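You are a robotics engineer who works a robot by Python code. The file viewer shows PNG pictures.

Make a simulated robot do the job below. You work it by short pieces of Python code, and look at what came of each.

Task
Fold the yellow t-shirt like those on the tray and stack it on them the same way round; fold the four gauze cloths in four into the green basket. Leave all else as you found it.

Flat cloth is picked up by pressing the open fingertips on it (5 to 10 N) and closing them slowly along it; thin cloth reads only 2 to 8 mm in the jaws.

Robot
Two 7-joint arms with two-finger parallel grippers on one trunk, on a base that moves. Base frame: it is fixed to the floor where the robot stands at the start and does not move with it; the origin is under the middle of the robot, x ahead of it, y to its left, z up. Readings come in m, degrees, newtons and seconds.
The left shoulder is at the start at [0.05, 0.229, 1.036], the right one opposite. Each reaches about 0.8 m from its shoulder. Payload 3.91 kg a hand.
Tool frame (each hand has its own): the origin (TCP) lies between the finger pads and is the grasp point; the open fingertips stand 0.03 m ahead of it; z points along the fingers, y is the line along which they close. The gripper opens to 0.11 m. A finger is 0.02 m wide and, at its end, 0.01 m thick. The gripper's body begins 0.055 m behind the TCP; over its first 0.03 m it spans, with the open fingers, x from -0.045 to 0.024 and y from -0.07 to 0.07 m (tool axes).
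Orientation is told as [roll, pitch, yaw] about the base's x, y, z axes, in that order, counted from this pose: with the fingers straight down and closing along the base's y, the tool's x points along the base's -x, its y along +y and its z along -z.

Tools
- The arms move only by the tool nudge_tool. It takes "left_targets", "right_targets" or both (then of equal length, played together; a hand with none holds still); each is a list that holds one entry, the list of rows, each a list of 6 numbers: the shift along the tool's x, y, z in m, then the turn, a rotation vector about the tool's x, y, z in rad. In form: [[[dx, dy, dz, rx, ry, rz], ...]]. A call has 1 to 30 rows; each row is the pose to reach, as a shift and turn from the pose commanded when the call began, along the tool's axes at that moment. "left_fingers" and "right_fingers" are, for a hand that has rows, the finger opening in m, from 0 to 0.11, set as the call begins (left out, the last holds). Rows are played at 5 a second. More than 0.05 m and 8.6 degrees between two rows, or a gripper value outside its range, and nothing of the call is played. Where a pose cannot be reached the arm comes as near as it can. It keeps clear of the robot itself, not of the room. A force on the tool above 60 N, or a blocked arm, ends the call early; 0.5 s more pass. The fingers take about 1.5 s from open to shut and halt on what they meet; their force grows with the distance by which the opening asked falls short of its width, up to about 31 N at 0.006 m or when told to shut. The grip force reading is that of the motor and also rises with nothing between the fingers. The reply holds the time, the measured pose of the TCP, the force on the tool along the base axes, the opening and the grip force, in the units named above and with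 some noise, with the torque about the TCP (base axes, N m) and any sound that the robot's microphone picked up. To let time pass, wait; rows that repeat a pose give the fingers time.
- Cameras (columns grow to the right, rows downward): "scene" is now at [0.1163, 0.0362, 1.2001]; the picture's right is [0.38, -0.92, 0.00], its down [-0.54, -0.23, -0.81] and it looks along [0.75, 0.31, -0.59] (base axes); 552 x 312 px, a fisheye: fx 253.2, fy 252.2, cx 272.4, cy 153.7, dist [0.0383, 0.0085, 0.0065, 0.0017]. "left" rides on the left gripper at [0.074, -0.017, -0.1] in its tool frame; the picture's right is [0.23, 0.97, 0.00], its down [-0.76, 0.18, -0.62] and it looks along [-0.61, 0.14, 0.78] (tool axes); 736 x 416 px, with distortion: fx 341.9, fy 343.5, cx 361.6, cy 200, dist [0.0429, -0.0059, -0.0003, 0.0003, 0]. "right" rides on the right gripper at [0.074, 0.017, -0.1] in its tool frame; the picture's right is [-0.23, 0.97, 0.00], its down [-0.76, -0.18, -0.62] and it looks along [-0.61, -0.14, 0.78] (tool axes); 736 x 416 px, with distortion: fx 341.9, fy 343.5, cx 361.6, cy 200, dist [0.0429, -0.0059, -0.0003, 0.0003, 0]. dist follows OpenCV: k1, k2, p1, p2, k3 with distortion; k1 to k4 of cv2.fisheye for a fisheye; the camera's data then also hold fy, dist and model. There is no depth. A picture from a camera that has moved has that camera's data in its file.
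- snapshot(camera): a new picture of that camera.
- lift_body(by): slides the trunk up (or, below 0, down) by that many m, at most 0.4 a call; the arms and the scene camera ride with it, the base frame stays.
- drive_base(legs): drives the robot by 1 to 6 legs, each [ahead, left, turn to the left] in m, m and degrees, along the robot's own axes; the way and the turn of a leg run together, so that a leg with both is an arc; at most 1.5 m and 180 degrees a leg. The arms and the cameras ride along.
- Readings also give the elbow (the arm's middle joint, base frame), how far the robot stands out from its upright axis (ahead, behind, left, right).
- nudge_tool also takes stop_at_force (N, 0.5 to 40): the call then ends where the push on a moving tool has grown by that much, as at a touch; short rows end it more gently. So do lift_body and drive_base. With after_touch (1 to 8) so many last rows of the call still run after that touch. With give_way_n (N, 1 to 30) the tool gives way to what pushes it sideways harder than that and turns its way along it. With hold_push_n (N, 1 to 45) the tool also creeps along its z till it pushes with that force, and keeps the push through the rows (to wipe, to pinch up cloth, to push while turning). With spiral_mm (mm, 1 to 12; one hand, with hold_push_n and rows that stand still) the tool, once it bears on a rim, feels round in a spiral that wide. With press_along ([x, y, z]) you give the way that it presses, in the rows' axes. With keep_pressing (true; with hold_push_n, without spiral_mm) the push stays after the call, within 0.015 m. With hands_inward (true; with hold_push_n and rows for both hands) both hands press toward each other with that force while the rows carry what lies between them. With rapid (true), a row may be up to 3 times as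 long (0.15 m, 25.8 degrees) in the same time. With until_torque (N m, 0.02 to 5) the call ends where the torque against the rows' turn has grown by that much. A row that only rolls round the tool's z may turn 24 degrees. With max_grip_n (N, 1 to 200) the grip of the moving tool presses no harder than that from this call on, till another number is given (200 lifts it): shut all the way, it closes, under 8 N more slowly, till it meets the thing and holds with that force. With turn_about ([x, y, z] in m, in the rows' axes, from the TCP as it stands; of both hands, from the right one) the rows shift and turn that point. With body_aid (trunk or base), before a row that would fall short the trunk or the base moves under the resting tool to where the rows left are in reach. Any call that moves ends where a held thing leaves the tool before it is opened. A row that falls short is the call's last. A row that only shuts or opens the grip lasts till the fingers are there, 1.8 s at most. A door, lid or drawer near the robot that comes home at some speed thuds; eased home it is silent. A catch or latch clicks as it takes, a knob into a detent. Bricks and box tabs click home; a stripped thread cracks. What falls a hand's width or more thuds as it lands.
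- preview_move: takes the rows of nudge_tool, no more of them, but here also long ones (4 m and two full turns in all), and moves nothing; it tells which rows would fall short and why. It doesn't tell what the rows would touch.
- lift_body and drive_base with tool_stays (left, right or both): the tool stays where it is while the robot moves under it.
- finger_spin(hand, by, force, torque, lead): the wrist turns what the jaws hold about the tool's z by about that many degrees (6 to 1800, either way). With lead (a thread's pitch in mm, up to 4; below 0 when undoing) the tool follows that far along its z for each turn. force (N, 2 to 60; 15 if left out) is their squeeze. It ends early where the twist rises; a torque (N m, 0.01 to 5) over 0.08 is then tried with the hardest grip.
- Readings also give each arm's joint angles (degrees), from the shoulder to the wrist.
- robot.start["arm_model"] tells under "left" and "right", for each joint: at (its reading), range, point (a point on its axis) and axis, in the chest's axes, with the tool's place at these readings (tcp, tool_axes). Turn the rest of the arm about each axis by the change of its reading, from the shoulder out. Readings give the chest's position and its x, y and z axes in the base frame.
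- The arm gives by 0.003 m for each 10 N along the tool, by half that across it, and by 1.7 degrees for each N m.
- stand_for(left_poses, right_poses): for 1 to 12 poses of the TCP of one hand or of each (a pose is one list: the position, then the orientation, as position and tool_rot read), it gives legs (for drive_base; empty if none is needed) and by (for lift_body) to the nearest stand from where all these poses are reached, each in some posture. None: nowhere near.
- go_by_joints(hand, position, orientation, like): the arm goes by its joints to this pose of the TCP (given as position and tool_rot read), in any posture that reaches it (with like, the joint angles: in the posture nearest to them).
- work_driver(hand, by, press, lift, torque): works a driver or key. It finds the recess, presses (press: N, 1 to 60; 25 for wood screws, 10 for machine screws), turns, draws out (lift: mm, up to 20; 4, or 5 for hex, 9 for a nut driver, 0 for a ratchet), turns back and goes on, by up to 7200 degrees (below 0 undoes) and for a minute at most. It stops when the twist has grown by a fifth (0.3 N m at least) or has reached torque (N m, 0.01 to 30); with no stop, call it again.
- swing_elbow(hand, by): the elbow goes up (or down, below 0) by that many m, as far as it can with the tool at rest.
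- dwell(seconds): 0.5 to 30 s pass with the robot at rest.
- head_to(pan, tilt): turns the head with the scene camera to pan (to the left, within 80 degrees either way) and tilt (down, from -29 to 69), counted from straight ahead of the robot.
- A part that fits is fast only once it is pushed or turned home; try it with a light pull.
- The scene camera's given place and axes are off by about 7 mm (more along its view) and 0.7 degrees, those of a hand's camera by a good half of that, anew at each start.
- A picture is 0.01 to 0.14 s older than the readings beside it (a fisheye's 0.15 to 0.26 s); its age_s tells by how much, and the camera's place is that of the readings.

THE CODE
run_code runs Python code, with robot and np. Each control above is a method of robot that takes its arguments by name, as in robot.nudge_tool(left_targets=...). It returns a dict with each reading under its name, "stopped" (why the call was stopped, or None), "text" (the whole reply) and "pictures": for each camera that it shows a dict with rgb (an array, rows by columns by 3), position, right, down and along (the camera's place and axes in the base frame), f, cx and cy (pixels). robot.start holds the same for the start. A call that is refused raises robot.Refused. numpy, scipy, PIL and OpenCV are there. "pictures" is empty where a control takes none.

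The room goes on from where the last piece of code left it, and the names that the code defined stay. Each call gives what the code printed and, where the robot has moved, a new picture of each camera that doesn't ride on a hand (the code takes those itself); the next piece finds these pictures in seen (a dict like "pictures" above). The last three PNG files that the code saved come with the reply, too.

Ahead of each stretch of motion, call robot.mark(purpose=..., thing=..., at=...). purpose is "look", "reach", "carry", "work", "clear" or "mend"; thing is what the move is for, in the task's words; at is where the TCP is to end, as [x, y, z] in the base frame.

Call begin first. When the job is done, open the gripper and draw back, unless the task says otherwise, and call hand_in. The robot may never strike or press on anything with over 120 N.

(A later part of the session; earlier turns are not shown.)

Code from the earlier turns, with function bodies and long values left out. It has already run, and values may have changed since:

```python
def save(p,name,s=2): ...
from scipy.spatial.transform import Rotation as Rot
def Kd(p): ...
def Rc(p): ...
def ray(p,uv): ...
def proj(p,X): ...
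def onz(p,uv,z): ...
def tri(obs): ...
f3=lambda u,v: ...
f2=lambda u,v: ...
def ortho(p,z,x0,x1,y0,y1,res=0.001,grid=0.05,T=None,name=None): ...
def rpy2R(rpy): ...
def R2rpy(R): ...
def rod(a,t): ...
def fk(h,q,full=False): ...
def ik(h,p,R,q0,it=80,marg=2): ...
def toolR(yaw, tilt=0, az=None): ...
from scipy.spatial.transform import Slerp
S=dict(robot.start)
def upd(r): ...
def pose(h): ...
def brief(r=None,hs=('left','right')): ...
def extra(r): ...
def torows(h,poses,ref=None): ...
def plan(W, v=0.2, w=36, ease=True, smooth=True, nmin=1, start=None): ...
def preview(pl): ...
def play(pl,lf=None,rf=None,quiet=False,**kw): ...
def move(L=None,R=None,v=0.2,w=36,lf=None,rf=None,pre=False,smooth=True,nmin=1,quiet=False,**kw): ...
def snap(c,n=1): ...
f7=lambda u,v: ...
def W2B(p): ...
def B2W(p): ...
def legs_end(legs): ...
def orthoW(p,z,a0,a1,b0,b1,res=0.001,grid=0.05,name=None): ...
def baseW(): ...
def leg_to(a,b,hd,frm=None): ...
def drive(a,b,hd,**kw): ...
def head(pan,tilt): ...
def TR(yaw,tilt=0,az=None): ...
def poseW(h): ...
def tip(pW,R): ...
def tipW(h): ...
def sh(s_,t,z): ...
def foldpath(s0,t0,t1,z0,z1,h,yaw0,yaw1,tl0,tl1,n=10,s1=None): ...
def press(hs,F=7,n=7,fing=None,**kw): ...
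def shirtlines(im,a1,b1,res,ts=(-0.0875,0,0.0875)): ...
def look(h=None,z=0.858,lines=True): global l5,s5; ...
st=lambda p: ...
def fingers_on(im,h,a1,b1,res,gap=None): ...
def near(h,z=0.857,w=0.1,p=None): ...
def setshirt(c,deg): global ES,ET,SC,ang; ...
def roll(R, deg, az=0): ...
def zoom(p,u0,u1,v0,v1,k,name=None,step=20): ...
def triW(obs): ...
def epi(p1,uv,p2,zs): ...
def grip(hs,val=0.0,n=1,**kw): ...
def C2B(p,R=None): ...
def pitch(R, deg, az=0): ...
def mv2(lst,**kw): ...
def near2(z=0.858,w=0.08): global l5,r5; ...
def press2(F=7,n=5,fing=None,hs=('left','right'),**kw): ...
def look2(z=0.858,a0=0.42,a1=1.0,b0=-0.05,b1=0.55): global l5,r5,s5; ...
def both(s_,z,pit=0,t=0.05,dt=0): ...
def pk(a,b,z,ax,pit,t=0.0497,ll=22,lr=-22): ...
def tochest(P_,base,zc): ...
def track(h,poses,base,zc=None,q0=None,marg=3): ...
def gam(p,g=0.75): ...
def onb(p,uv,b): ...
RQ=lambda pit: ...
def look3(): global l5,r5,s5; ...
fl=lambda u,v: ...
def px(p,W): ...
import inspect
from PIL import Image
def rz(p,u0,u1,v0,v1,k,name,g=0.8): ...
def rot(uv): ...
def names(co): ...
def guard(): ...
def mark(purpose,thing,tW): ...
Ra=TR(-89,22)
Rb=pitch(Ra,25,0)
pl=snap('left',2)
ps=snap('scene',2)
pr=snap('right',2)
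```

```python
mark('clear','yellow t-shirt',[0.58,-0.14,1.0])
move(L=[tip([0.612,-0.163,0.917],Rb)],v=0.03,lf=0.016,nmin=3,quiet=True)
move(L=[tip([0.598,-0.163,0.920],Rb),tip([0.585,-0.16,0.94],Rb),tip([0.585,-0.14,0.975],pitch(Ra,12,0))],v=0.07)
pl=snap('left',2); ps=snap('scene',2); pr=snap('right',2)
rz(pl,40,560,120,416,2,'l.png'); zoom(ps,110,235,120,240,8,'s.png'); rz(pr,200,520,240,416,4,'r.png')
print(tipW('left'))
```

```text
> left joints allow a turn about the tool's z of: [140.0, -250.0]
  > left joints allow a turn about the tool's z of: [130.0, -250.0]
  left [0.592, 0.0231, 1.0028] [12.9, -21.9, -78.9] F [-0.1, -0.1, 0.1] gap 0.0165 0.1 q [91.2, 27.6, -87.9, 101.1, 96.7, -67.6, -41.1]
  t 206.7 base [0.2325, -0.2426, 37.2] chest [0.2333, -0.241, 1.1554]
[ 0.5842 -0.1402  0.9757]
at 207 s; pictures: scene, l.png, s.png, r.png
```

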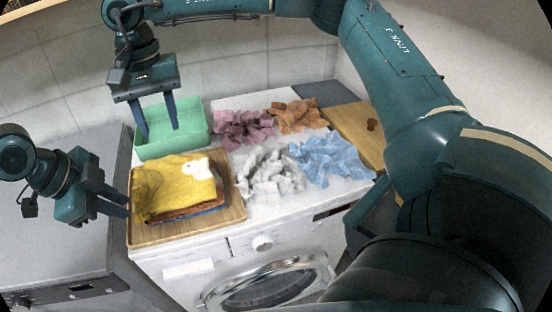

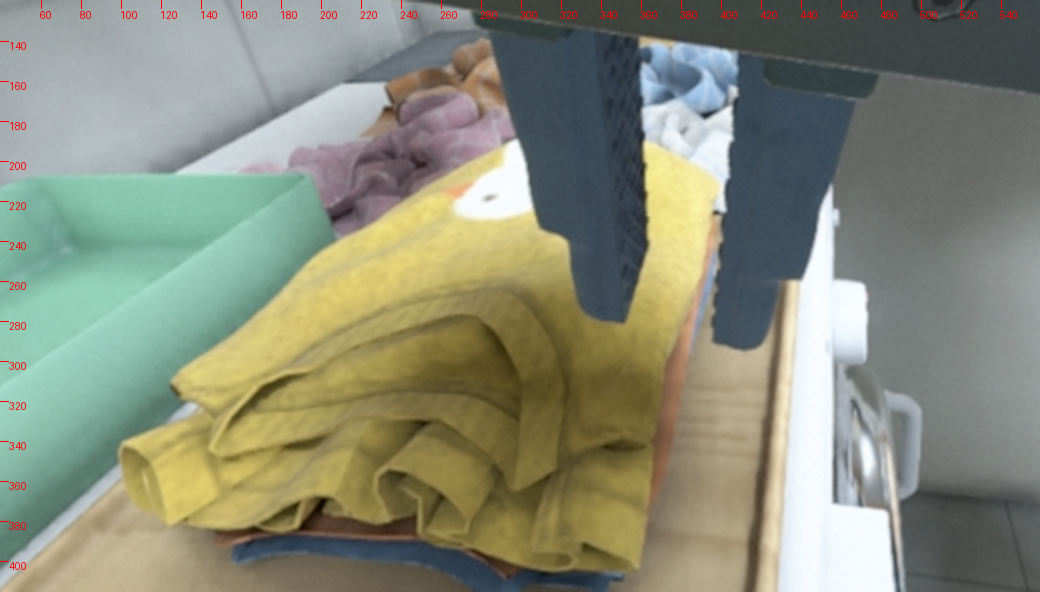

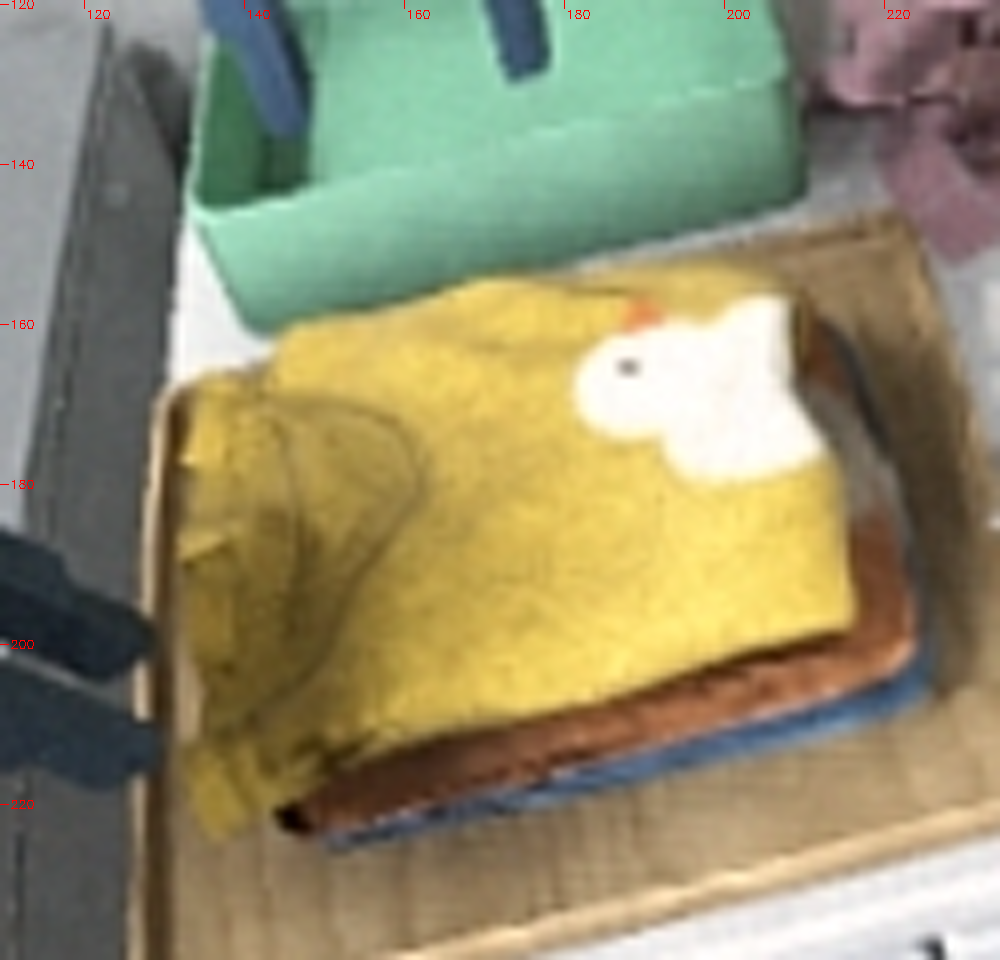

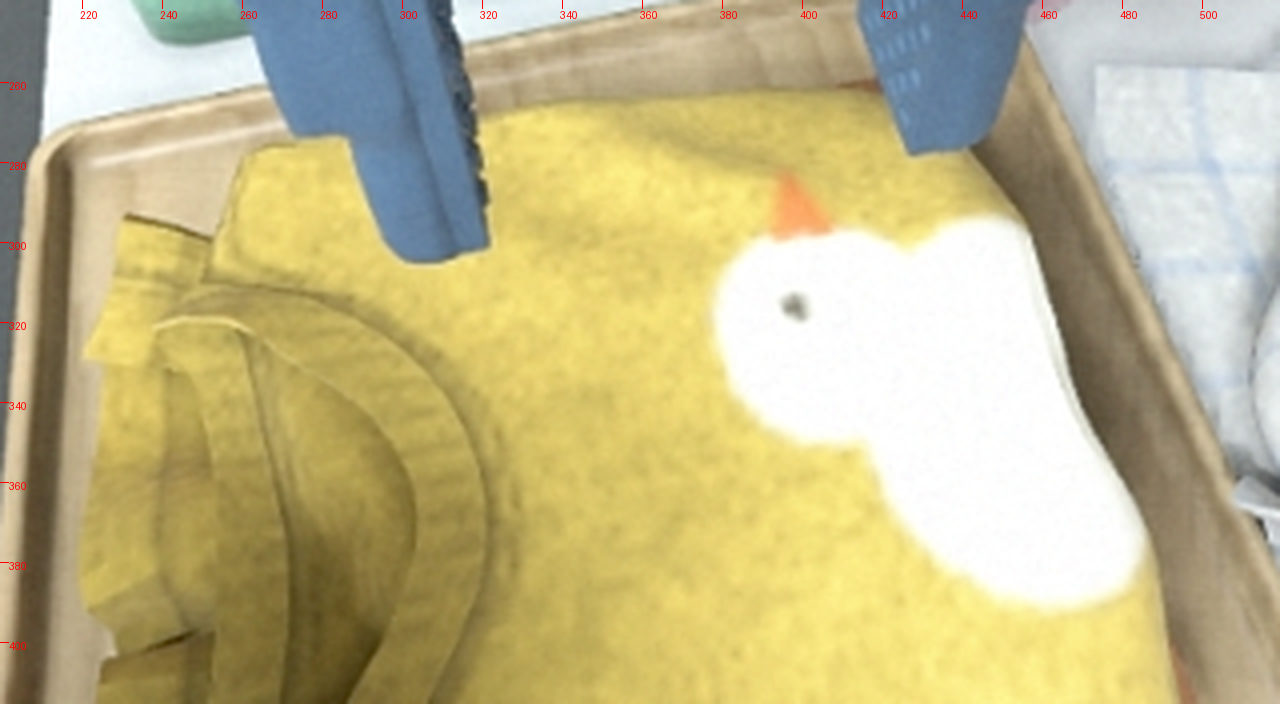

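```python
ps=snap('scene',6); pr=snap('right',4)
rz(pr,456,736,200,416,5,'r.png',g=1.6)
rz(pr,400,736,90,260,4,'r2.png',g=1.0)
zoom(ps,205,385,90,215,7,'s.png')
```

```text
at 207 s; pictures: r.png, r2.png, s.png
```

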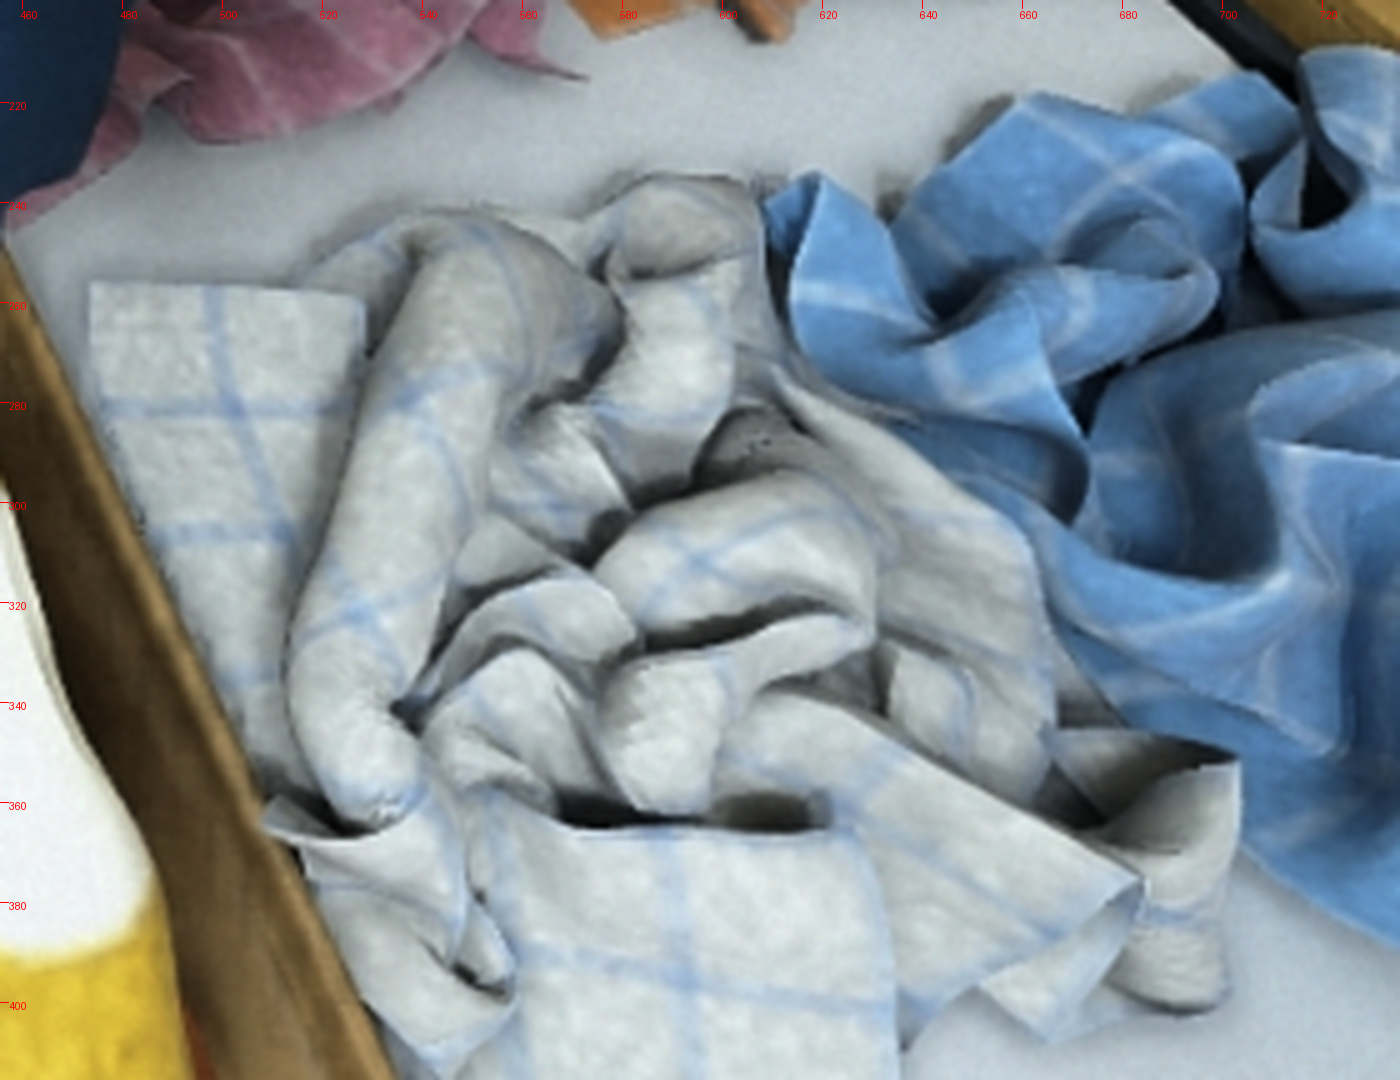

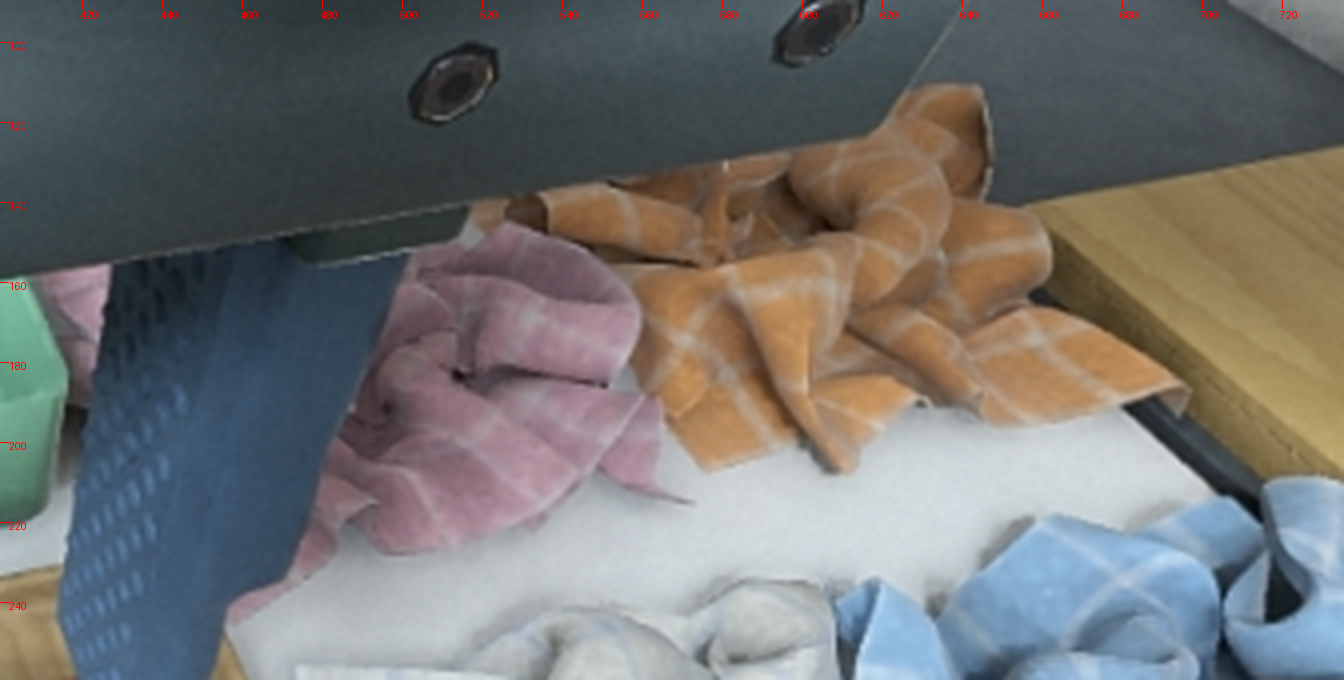

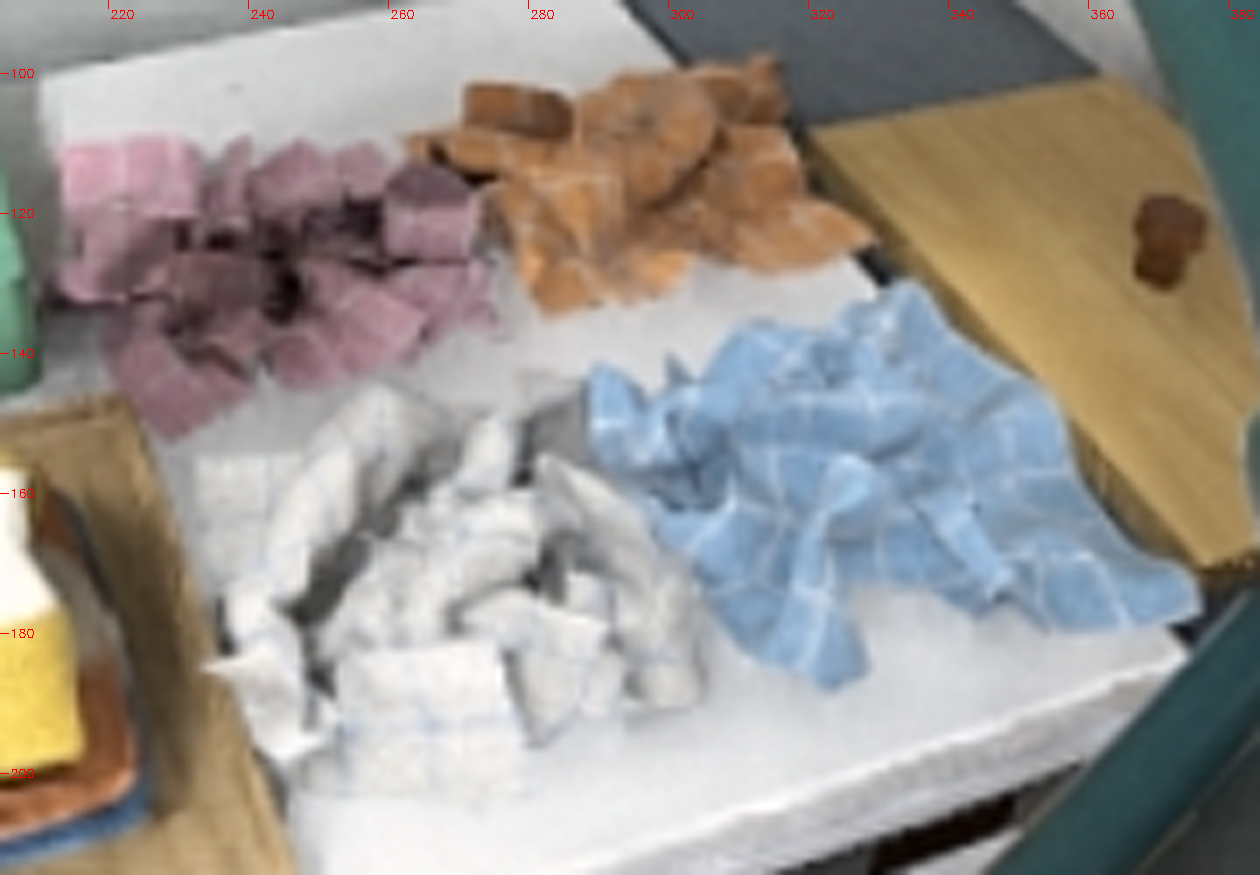

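```python
print({k:v for k,v in S.items() if k not in('pictures','text')})
print(robot.start['text'][:3000])
print(robot.start['arm_model']['left'])
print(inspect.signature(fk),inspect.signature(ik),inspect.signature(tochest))
orthoW(ps,0.865,0.52,1.12,-0.75,-0.05,res=0.0006,name='o1.png')
orthoW(pr,0.865,0.52,1.12,-0.75,-0.05,res=0.0006,name='o2.png')
```

```text
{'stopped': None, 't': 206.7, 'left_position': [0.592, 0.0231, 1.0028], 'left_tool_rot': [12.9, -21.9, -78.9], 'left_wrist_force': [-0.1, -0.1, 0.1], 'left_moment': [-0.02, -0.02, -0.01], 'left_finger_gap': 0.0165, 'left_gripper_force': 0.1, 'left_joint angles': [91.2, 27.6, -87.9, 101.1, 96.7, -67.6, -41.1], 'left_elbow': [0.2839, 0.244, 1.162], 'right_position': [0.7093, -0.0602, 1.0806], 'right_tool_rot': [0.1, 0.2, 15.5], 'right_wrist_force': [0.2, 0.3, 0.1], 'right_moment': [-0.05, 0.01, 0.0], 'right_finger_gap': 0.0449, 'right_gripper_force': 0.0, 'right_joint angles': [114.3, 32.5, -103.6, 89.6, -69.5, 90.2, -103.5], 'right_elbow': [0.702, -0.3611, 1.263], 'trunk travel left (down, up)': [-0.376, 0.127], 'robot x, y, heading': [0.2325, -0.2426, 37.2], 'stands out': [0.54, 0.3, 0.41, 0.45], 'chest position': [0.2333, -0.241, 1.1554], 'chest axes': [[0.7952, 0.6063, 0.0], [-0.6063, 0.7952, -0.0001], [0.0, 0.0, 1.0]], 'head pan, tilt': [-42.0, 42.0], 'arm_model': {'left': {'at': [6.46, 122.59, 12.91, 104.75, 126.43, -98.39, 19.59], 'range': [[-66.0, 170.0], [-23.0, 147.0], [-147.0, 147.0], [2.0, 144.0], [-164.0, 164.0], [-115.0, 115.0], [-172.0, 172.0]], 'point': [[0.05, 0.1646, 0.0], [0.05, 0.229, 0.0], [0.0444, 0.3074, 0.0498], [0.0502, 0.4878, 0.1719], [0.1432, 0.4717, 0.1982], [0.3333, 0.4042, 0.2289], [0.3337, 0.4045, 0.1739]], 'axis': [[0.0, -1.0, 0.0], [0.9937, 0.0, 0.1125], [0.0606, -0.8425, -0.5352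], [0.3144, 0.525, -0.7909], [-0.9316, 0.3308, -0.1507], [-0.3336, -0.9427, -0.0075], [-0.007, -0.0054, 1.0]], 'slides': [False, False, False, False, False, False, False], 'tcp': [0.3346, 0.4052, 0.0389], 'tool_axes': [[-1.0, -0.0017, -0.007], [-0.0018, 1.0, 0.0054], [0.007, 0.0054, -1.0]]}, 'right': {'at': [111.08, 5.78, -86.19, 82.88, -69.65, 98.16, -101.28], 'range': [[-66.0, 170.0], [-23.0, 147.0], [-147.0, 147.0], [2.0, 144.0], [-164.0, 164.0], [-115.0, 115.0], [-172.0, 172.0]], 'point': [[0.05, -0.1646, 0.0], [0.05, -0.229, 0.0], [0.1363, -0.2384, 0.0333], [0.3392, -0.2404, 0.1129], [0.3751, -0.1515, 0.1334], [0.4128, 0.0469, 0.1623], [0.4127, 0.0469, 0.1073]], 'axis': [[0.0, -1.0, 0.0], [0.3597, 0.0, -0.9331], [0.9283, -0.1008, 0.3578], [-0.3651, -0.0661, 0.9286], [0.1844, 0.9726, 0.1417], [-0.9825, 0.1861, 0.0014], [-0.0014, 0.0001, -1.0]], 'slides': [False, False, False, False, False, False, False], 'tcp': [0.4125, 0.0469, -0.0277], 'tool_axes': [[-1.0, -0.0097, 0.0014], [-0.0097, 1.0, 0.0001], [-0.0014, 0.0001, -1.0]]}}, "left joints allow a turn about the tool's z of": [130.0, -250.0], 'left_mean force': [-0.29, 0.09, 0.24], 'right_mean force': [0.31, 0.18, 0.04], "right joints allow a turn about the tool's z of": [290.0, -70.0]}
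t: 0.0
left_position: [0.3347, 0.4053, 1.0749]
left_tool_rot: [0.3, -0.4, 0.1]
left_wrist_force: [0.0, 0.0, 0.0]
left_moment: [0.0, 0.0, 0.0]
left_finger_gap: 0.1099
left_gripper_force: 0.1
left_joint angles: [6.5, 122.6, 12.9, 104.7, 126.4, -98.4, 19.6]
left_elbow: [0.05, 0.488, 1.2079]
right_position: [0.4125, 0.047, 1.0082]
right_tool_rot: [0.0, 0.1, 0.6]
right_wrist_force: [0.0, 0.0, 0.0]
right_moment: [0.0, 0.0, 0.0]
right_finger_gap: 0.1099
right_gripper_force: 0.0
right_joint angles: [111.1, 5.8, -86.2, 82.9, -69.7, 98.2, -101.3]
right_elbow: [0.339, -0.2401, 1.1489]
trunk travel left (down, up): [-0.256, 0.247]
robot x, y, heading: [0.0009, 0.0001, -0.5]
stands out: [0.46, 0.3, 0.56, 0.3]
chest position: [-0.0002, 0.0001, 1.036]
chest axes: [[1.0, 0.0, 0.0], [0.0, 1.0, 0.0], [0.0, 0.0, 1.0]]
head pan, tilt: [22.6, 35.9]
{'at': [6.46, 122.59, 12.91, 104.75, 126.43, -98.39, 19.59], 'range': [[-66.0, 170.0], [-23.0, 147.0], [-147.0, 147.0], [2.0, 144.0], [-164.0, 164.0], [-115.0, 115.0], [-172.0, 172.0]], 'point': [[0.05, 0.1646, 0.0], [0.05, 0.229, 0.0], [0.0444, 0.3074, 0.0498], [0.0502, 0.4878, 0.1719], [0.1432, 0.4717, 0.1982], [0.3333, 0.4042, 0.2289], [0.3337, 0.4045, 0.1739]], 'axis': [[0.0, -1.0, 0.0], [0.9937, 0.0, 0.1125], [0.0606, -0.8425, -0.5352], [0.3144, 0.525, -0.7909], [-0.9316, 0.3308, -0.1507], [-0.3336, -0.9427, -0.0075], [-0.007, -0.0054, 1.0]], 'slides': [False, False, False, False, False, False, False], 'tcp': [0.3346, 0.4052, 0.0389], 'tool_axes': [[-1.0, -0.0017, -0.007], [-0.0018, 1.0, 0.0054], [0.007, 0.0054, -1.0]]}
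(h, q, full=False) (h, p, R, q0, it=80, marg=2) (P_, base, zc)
at 207 s; pictures: o1.png, o2.png
```

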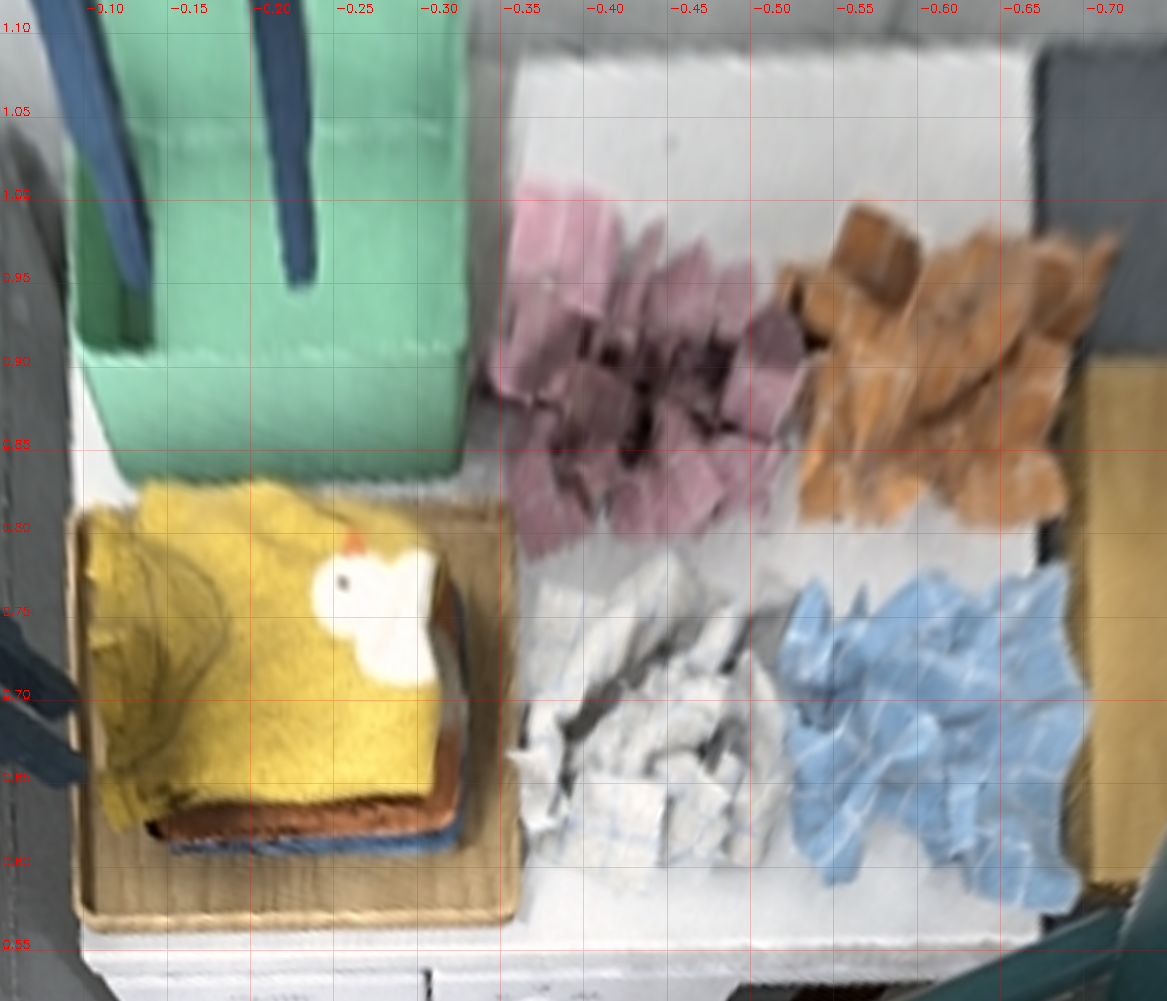

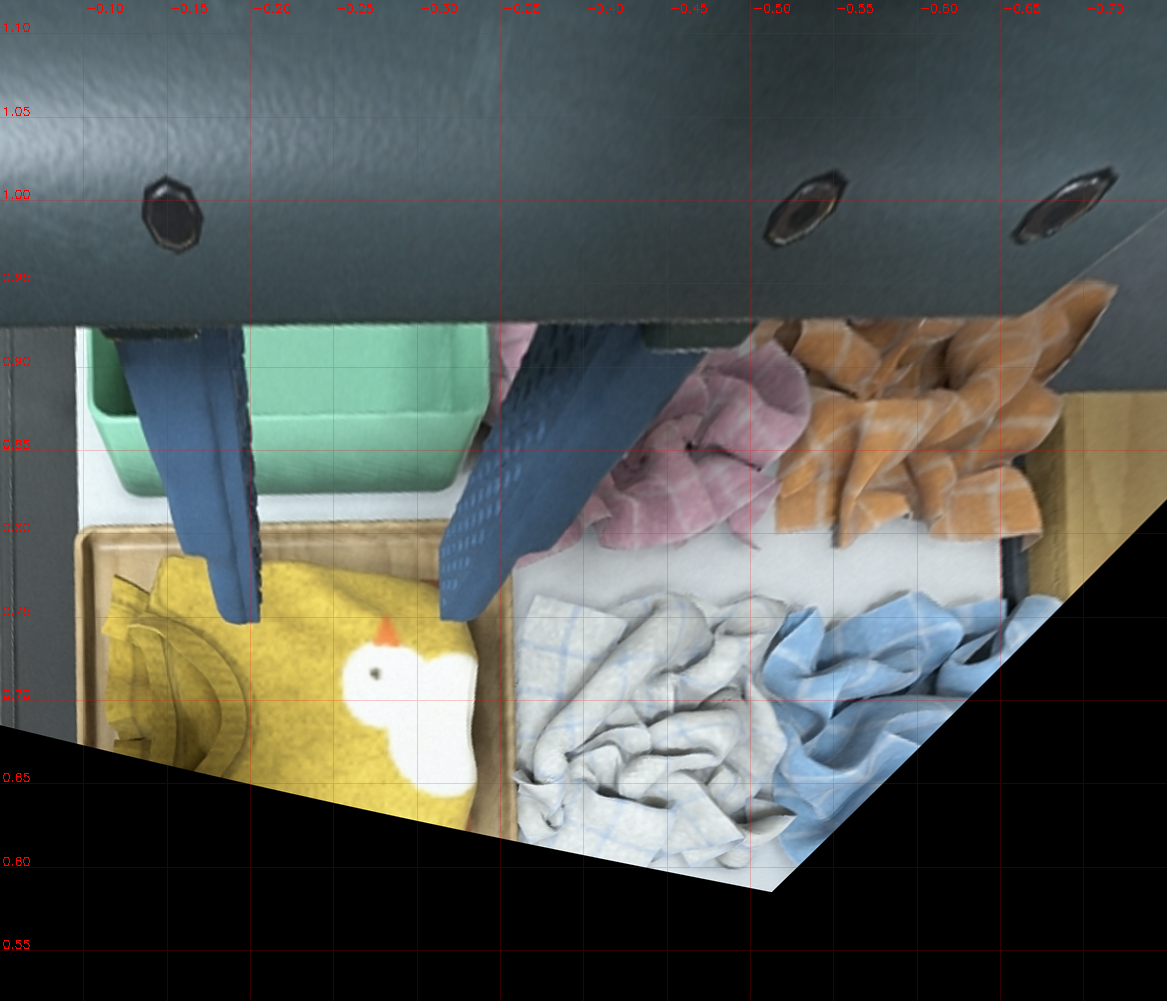

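```python
pl=snap('left',3)
rz(pl,0,736,0,416,2,'l.png',g=0.7)
Image.fromarray(ps['rgb']).resize((1380,780),Image.LANCZOS).save('s.png')
zoom(ps,230,310,150,215,14,'s2.png')
print(pl['position'],B2W(pl['position']),B2W(ps['position']))
```

```text
[0.5334 0.1169 1.0621] [ 0.5456 -0.0232  1.0621] [ 0.2756 -0.3112  1.3094]
at 207 s; pictures: l.png, s.png, s2.png
```

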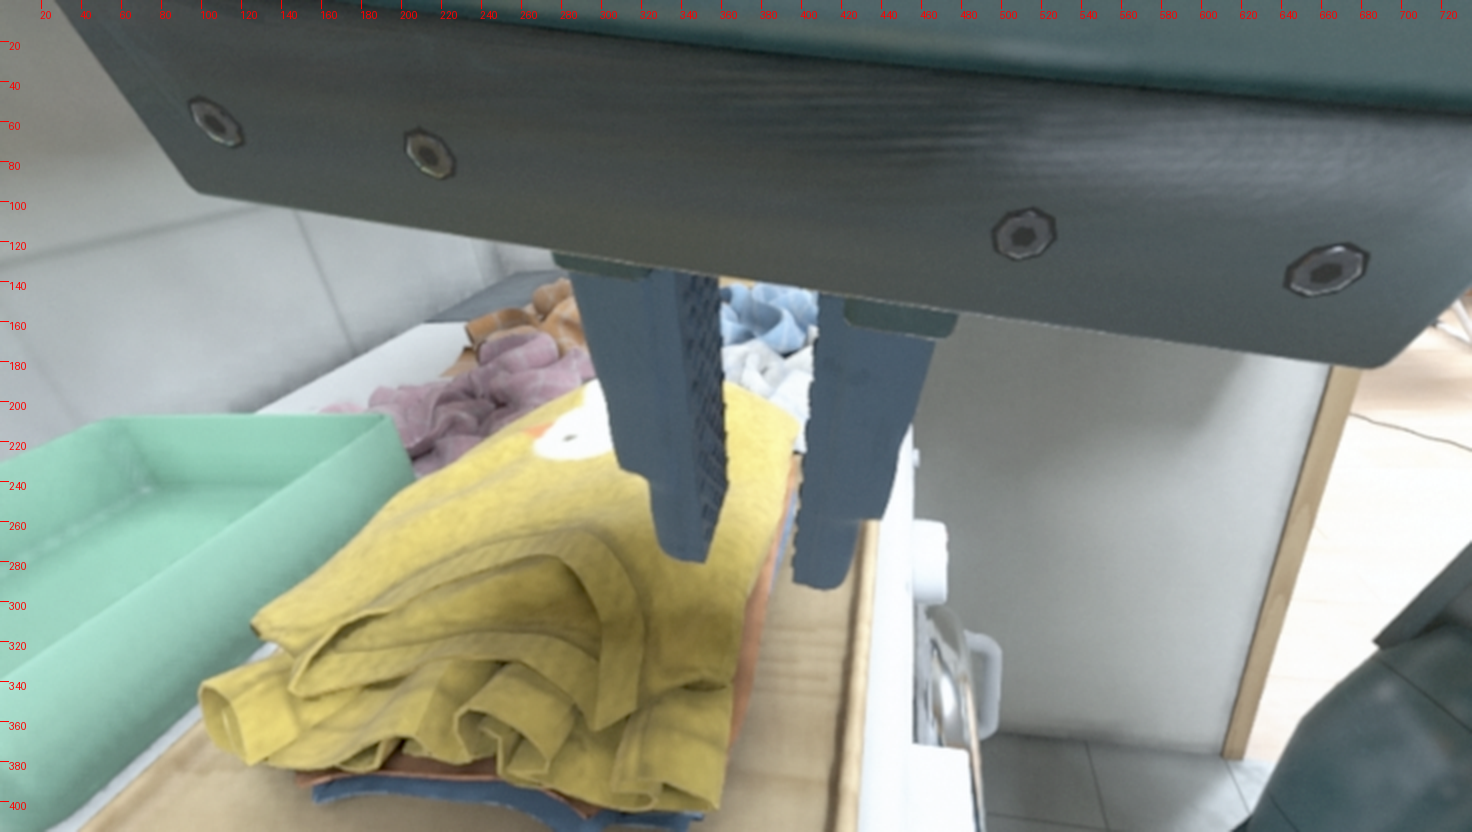

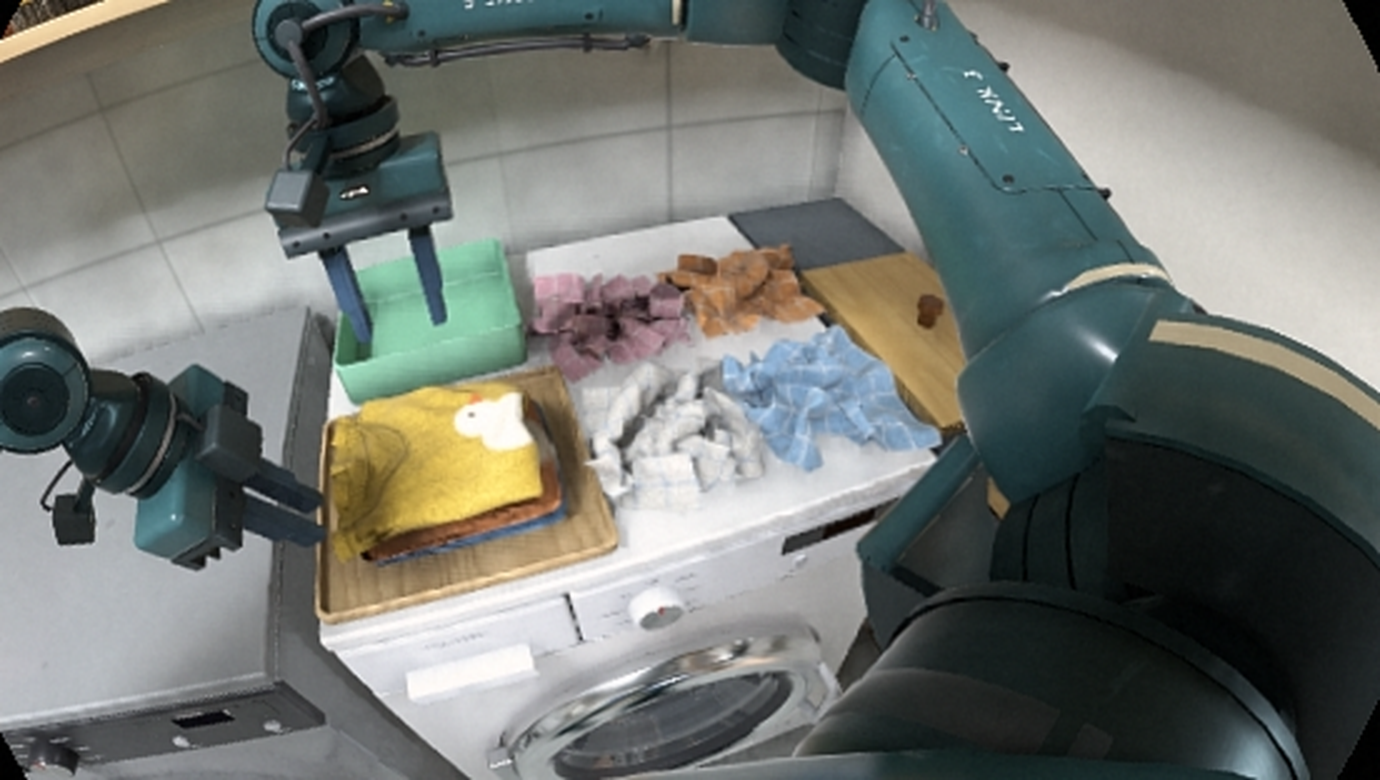

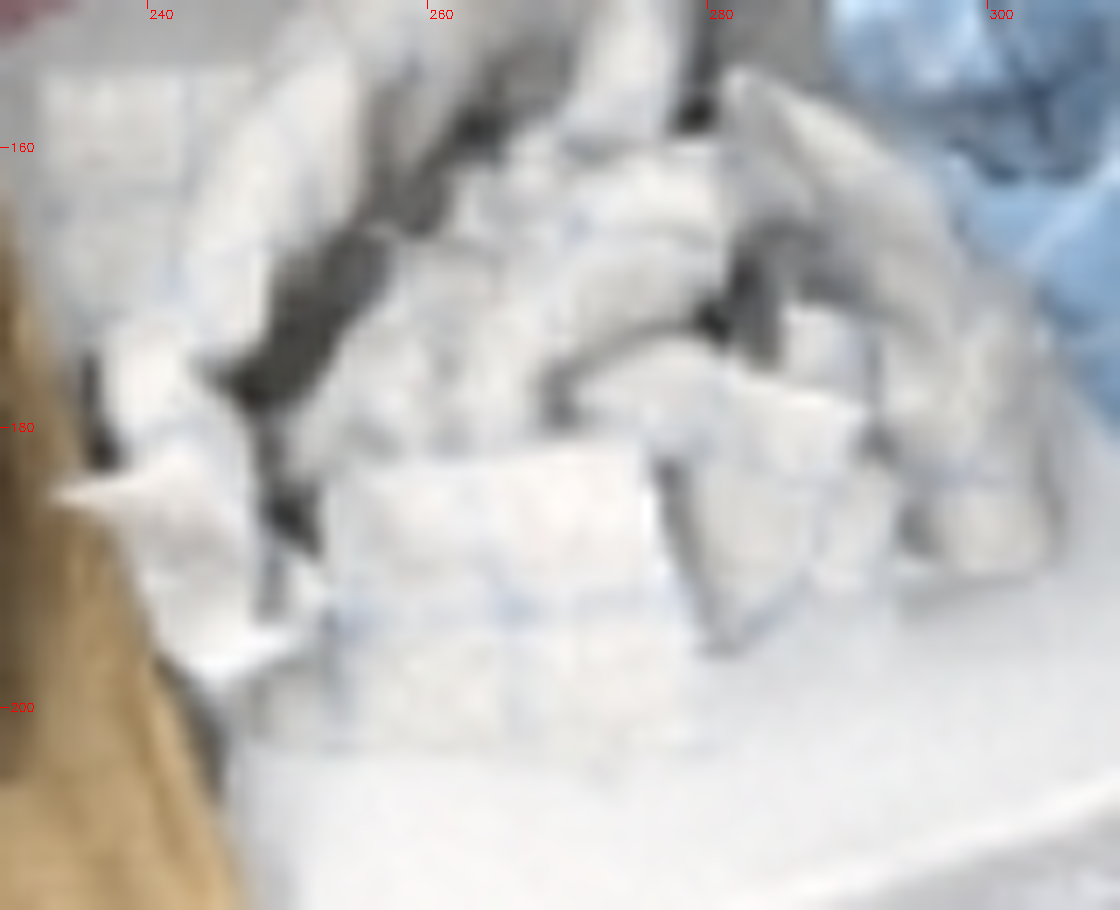

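```python
for uv in [(492,366),(545,371),(612,377),(621,379)]:
    print('wall foot',uv,B2W(onz(pl,rot(uv),0.0)))
print('bench/wall',B2W(onz(ps,(838/2.5,199/2.5),0.85)),B2W(onz(ps,(906/2.5,251/2.5),0.85)))
print('near right rim',triW([(pl,rot((193,207))),(ps,(522/2.5,324/2.5))]))
print('far right rim',triW([(pl,rot((55,208))),(ps,(497/2.5,240/2.5))]))
print('far right floor',triW([(pl,rot((74,244))),(ps,(495/2.5,281/2.5))]))
zoom(ps,125,220,85,170,10,'s2.png')
rz(pr,220,440,150,260,6,'r.png')
```

```text
wall foot (492, 366) [[ 0.4538 -0.9104  0.    ]]
wall foot (545, 371) [[ 0.2855 -0.9168  0.    ]]
wall foot (612, 377) [[ 0.0898 -0.9265  0.    ]]
wall foot (621, 379) [[ 0.0665 -0.9232  0.    ]]
bench/wall [[ 1.1177 -0.8951  0.85  ]] [[ 0.929  -0.9039  0.85  ]]
near right rim (array([ 0.8545, -0.3289,  0.9072]), [0.0044, 0.0044])
far right rim (array([ 1.0562, -0.3222,  0.9099]), [0.0037, 0.0037])
far right floor (array([ 1.0343, -0.3081,  0.8631]), [0.0065, 0.0065])
at 207 s; pictures: s2.png, r.png
```

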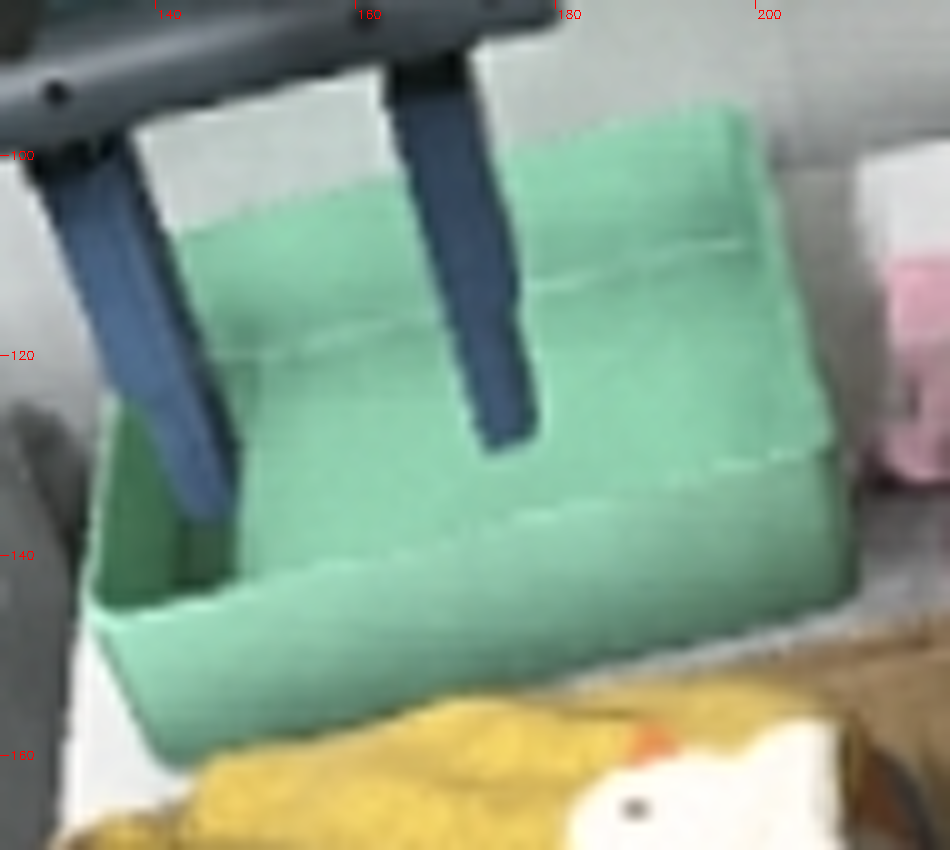

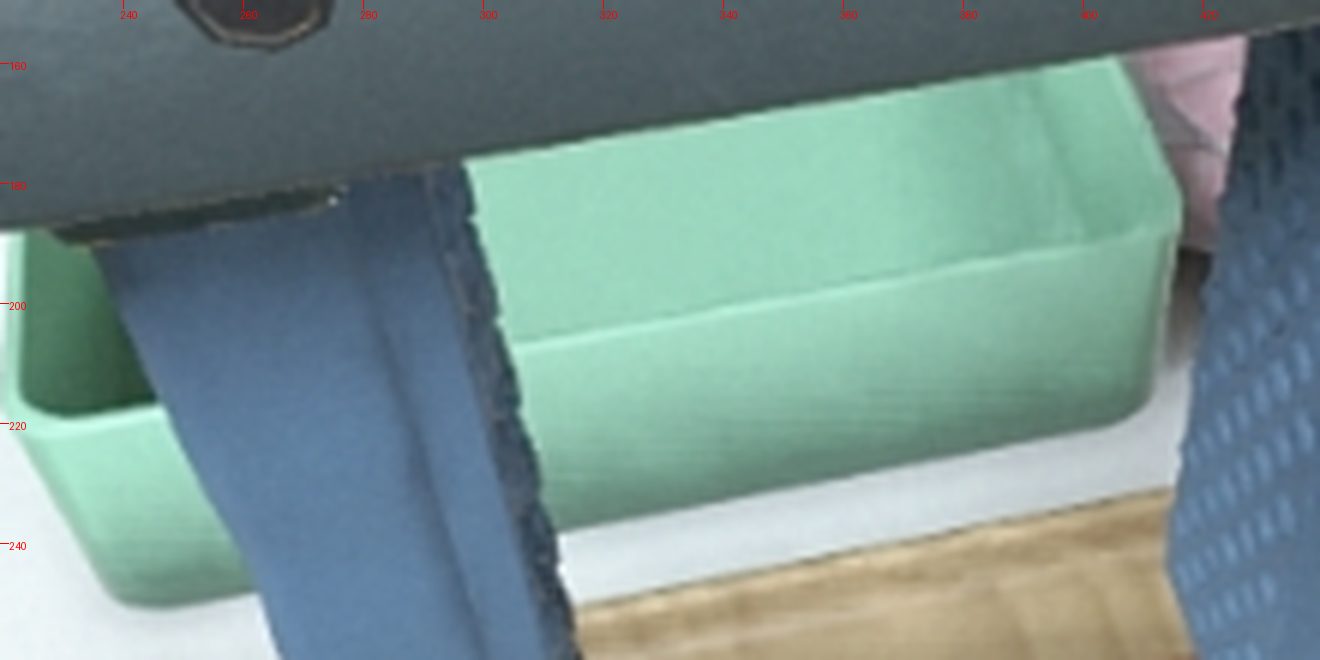

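```python
qL=np.array(S['left_joint angles']); qR=np.array(S['right_joint angles'])
print(fk('left',qL,True))
o_=track('left',[tip([0.6,-0.14,0.98],TR(-89,22))],baseW())
print(o_)
print(ik('left',*fk('left',qL),qL))
print(tochest(tip([0.6,-0.14,0.98],TR(-89,22)),baseW(),1.155))
print(tip([0.6,-0.14,0.98],TR(-89,22)))
```

```text
(array([ 0.4454, -0.0077, -0.152 ]), array([[ 0.4102,  0.9112,  0.0391],
       [ 0.8318, -0.3562, -0.4256],
       [-0.3739,  0.2071, -0.9041]]), array([[ 0.05  ,  0.1646,  0.    ],
       [ 0.05  ,  0.229 ,  0.    ],
       [ 0.1324,  0.2721,  0.0018],
       [ 0.3339,  0.3549,  0.0067],
       [ 0.3802,  0.2687,  0.0113],
       [ 0.438 ,  0.0731,  0.0198],
       [ 0.4401,  0.0497, -0.0299]]), array([[ 0.    , -1.    ,  0.    ],
       [-0.0209,  0.    ,  0.9998],
       [-0.886 , -0.4633, -0.0185],
       [ 0.0379, -0.0325, -0.9988],
       [-0.283 ,  0.9582, -0.0419],
       [-0.9563, -0.2784,  0.0897],
       [-0.0391,  0.4256,  0.9041]]))
(np.float64(0.00028186983314611126), array([[ 92.0973,  19.8817, -87.7395,  84.7962, 107.7696, -78.0326, -47.6567]]))
(array([ 91.2,  27.6, -87.9, 101.1,  96.7, -67.6, -41.1]), np.float64(0.0))
(array([ 0.467 , -0.0138, -0.1472]), array([[ 0.3383,  0.9311, -0.1367],
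       [ 0.8633, -0.3649, -0.3488],
       [-0.3746,  0.    , -0.9272]]))
(array([0.6128, 0.0287, 1.0078]), array([[-0.2525,  0.9622,  0.102 ],
       [ 0.8922,  0.2723, -0.3605],
       [-0.3746,  0.    , -0.9272]]))
at 207 s; pictures: none, as the robot has not moved
```

```python
def interp(poses,n=6):
    out=[poses[0]]
    for A,B in zip(poses[:-1],poses[1:]):
        sl=Slerp([0,1],Rot.from_matrix([A[1],B[1]]))
        for s_ in np.linspace(0,1,n+1)[1:]:
            out.append((A[0]*(1-s_)+B[0]*s_,sl(s_).as_matrix()))
    return out
def trk(h,poses,base,zc,q0=None,n=5,show=True):
    if q0 is None: q0=np.array(S[h+'_joint angles'])
    q=np.array(q0,float); errs=[];Q=[];EL=[]
    hd=np.radians(base[2]); Rb_=np.array([[np.cos(hd),-np.sin(hd),0],[np.sin(hd),np.cos(hd),0],[0,0,1]])
    for P in interp(poses,n):
        p,R=tochest(P,base,zc)
        q,e=ik(h,p,R,q,marg=3); errs.append(e);Q.append(q)
        el=fk(h,q,True)[2][3]; EL.append(Rb_@el+np.array([base[0],base[1],zc]))
    errs=np.array(errs);Q=np.array(Q);EL=np.array(EL)
    if show:
        for i in range(0,len(Q),n):
            print('  ',h,i//n,'err %.4f'%errs[max(0,i-n+1):i+1].max(),np.round(Q[i]).astype(int).tolist(),'elb',np.round(EL[i],2).tolist())
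    return errs,Q,EL
def HL(p,t=15,az=0):   # left hand, camera outward, leaning in by t, pitched forward by p; az = forward azimuth
    return pitch(TR(az-90,t),p,az)
def HR(p,t=15,az=0):
    return pitch(TR(az+90,t),p,az)
qRs=np.array([91.2,27.6,-87.9,101.1,-83,67,130.])
for zc in (1.05,1.12):
  for a0 in (1.0,):
    print('zc',zc)
    Lp=[tip([0.8,-0.167,1.07],HL(45)),tip([a0,-0.167,1.0],HL(72)),tip([0.96,-0.167,0.955],HL(55)),tip([0.915,-0.167,0.905],HL(40)),tip([0.885,-0.167,0.885],HL(32))]
    Rp=[tip([0.8,-0.277,1.07],HR(45)),tip([a0,-0.277,1.0],HR(72)),tip([0.96,-0.277,0.955],HR(55)),tip([0.915,-0.277,0.905],HR(40)),tip([0.885,-0.277,0.885],HR(32))]
    trk('left',Lp,(0.18,-0.222,0),zc); trk('right',Rp,(0.18,-0.222,0),zc,q0=qRs)
```

```text
zc 1.05
   left 0 err 0.0002 [110, 28, -86, 88, 76, -68, -32] elb [0.5, 0.14, 1.15]
   left 1 err 0.0002 [93, 10, -93, 44, 48, -25, -38] elb [0.54, 0.04, 1.06]
   left 2 err 0.0001 [94, 13, -92, 51, 68, -40, -48] elb [0.54, 0.06, 1.07]
   left 3 err 0.0000 [92, 15, -91, 54, 77, -51, -51] elb [0.53, 0.07, 1.06]
   left 4 err 0.0001 [92, 16, -90, 57, 82, -57, -50] elb [0.53, 0.07, 1.06]
   right 0 err 0.0003 [110, 28, -87, 88, -104, 68, 148] elb [0.5, -0.58, 1.15]
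   right 1 err 0.0002 [93, 10, -93, 44, -132, 25, 143] elb [0.54, -0.49, 1.06]
   right 2 err 0.0001 [94, 13, -92, 51, -112, 39, 132] elb [0.54, -0.5, 1.07]
   right 3 err 0.0000 [92, 15, -91, 54, -103, 51, 129] elb [0.53, -0.51, 1.06]
   right 4 err 0.0001 [92, 16, -91, 57, -98, 57, 130] elb [0.53, -0.52, 1.06]
zc 1.12
   left 0 err 0.0001 [104, 31, -90, 94, 68, -62, -26] elb [0.5, 0.15, 1.19]
   left 1 err 0.0002 [86, 9, -94, 43, 35, -21, -26] elb [0.54, 0.04, 1.1]
   left 2 err 0.0001 [89, 13, -98, 50, 63, -32, -42] elb [0.54, 0.05, 1.11]
   left 3 err 0.0000 [87, 14, -96, 53, 76, -43, -48] elb [0.54, 0.06, 1.1]
   left 4 err 0.0001 [87, 15, -96, 56, 81, -49, -49] elb [0.53, 0.07, 1.1]
   right 0 err 0.0002 [104, 31, -90, 94, -112, 62, 154] elb [0.5, -0.59, 1.19]
   right 1 err 0.0002 [86, 9, -94, 43, -145, 21, 154] elb [0.54, -0.48, 1.1]
   right 2 err 0.0001 [89, 12, -98, 50, -117, 32, 138] elb [0.54, -0.5, 1.11]
   right 3 err 0.0000 [88, 14, -97, 53, -104, 43, 132] elb [0.54, -0.51, 1.1]
   right 4 err 0.0001 [87, 15, -96, 56, -99, 49, 131] elb [0.53, -0.51, 1.1]
at 207 s; pictures: none, as the robot has not moved
```

```python
mark('reach','gauze cloth (white)',[0.665,-0.54,1.08])
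drive(0.172,-0.40,0,tool_stays='left')
head(-8,46)
print(baseW(),tipW('left'),tipW('right'),B2W(np.array(S['right_elbow'])))
ps=snap('scene',5); pr=snap('right',4)
rz(pr,0,736,100,416,2,'r.png',g=1.3)
Image.fromarray(ps['rgb']).resize((1104,624),Image.LANCZOS).save('s.png')
```

```text
left [0.5918, 0.0242, 1.0022] [12.9, -21.6, -78.8] F [-0.2, 0.1, 0.1] gap 0.0165 0.1 q [89.6, 78.0, -85.8, 120.5, 100.5, -69.8, -50.0]
  right [0.7785, -0.3545, 1.0805] [0.1, 0.2, -6.9] F [0.2, -0.2, 0.4] gap 0.0449 0.1 q [114.2, 32.5, -103.6, 89.6, -69.5, 90.1, -103.5]
  t 210.5 base [0.269, -0.3377, 14.9] chest [0.2693, -0.3407, 1.1556]
  leg [ -0.012  -0.106 -22.4  ] took 3.8 baseW [ 0.174 -0.395  0.1  ] [0.54, 0.3, 0.59, 0.45]
(np.float64(0.1738114590796831), np.float64(-0.39521116721645355), 0.09999999999999964) [ 0.5845 -0.139   0.975 ] [ 0.6621 -0.5415  1.0504] [ 0.4742 -0.777   1.2631]
at 212 s; pictures: scene, r.png, s.png
```

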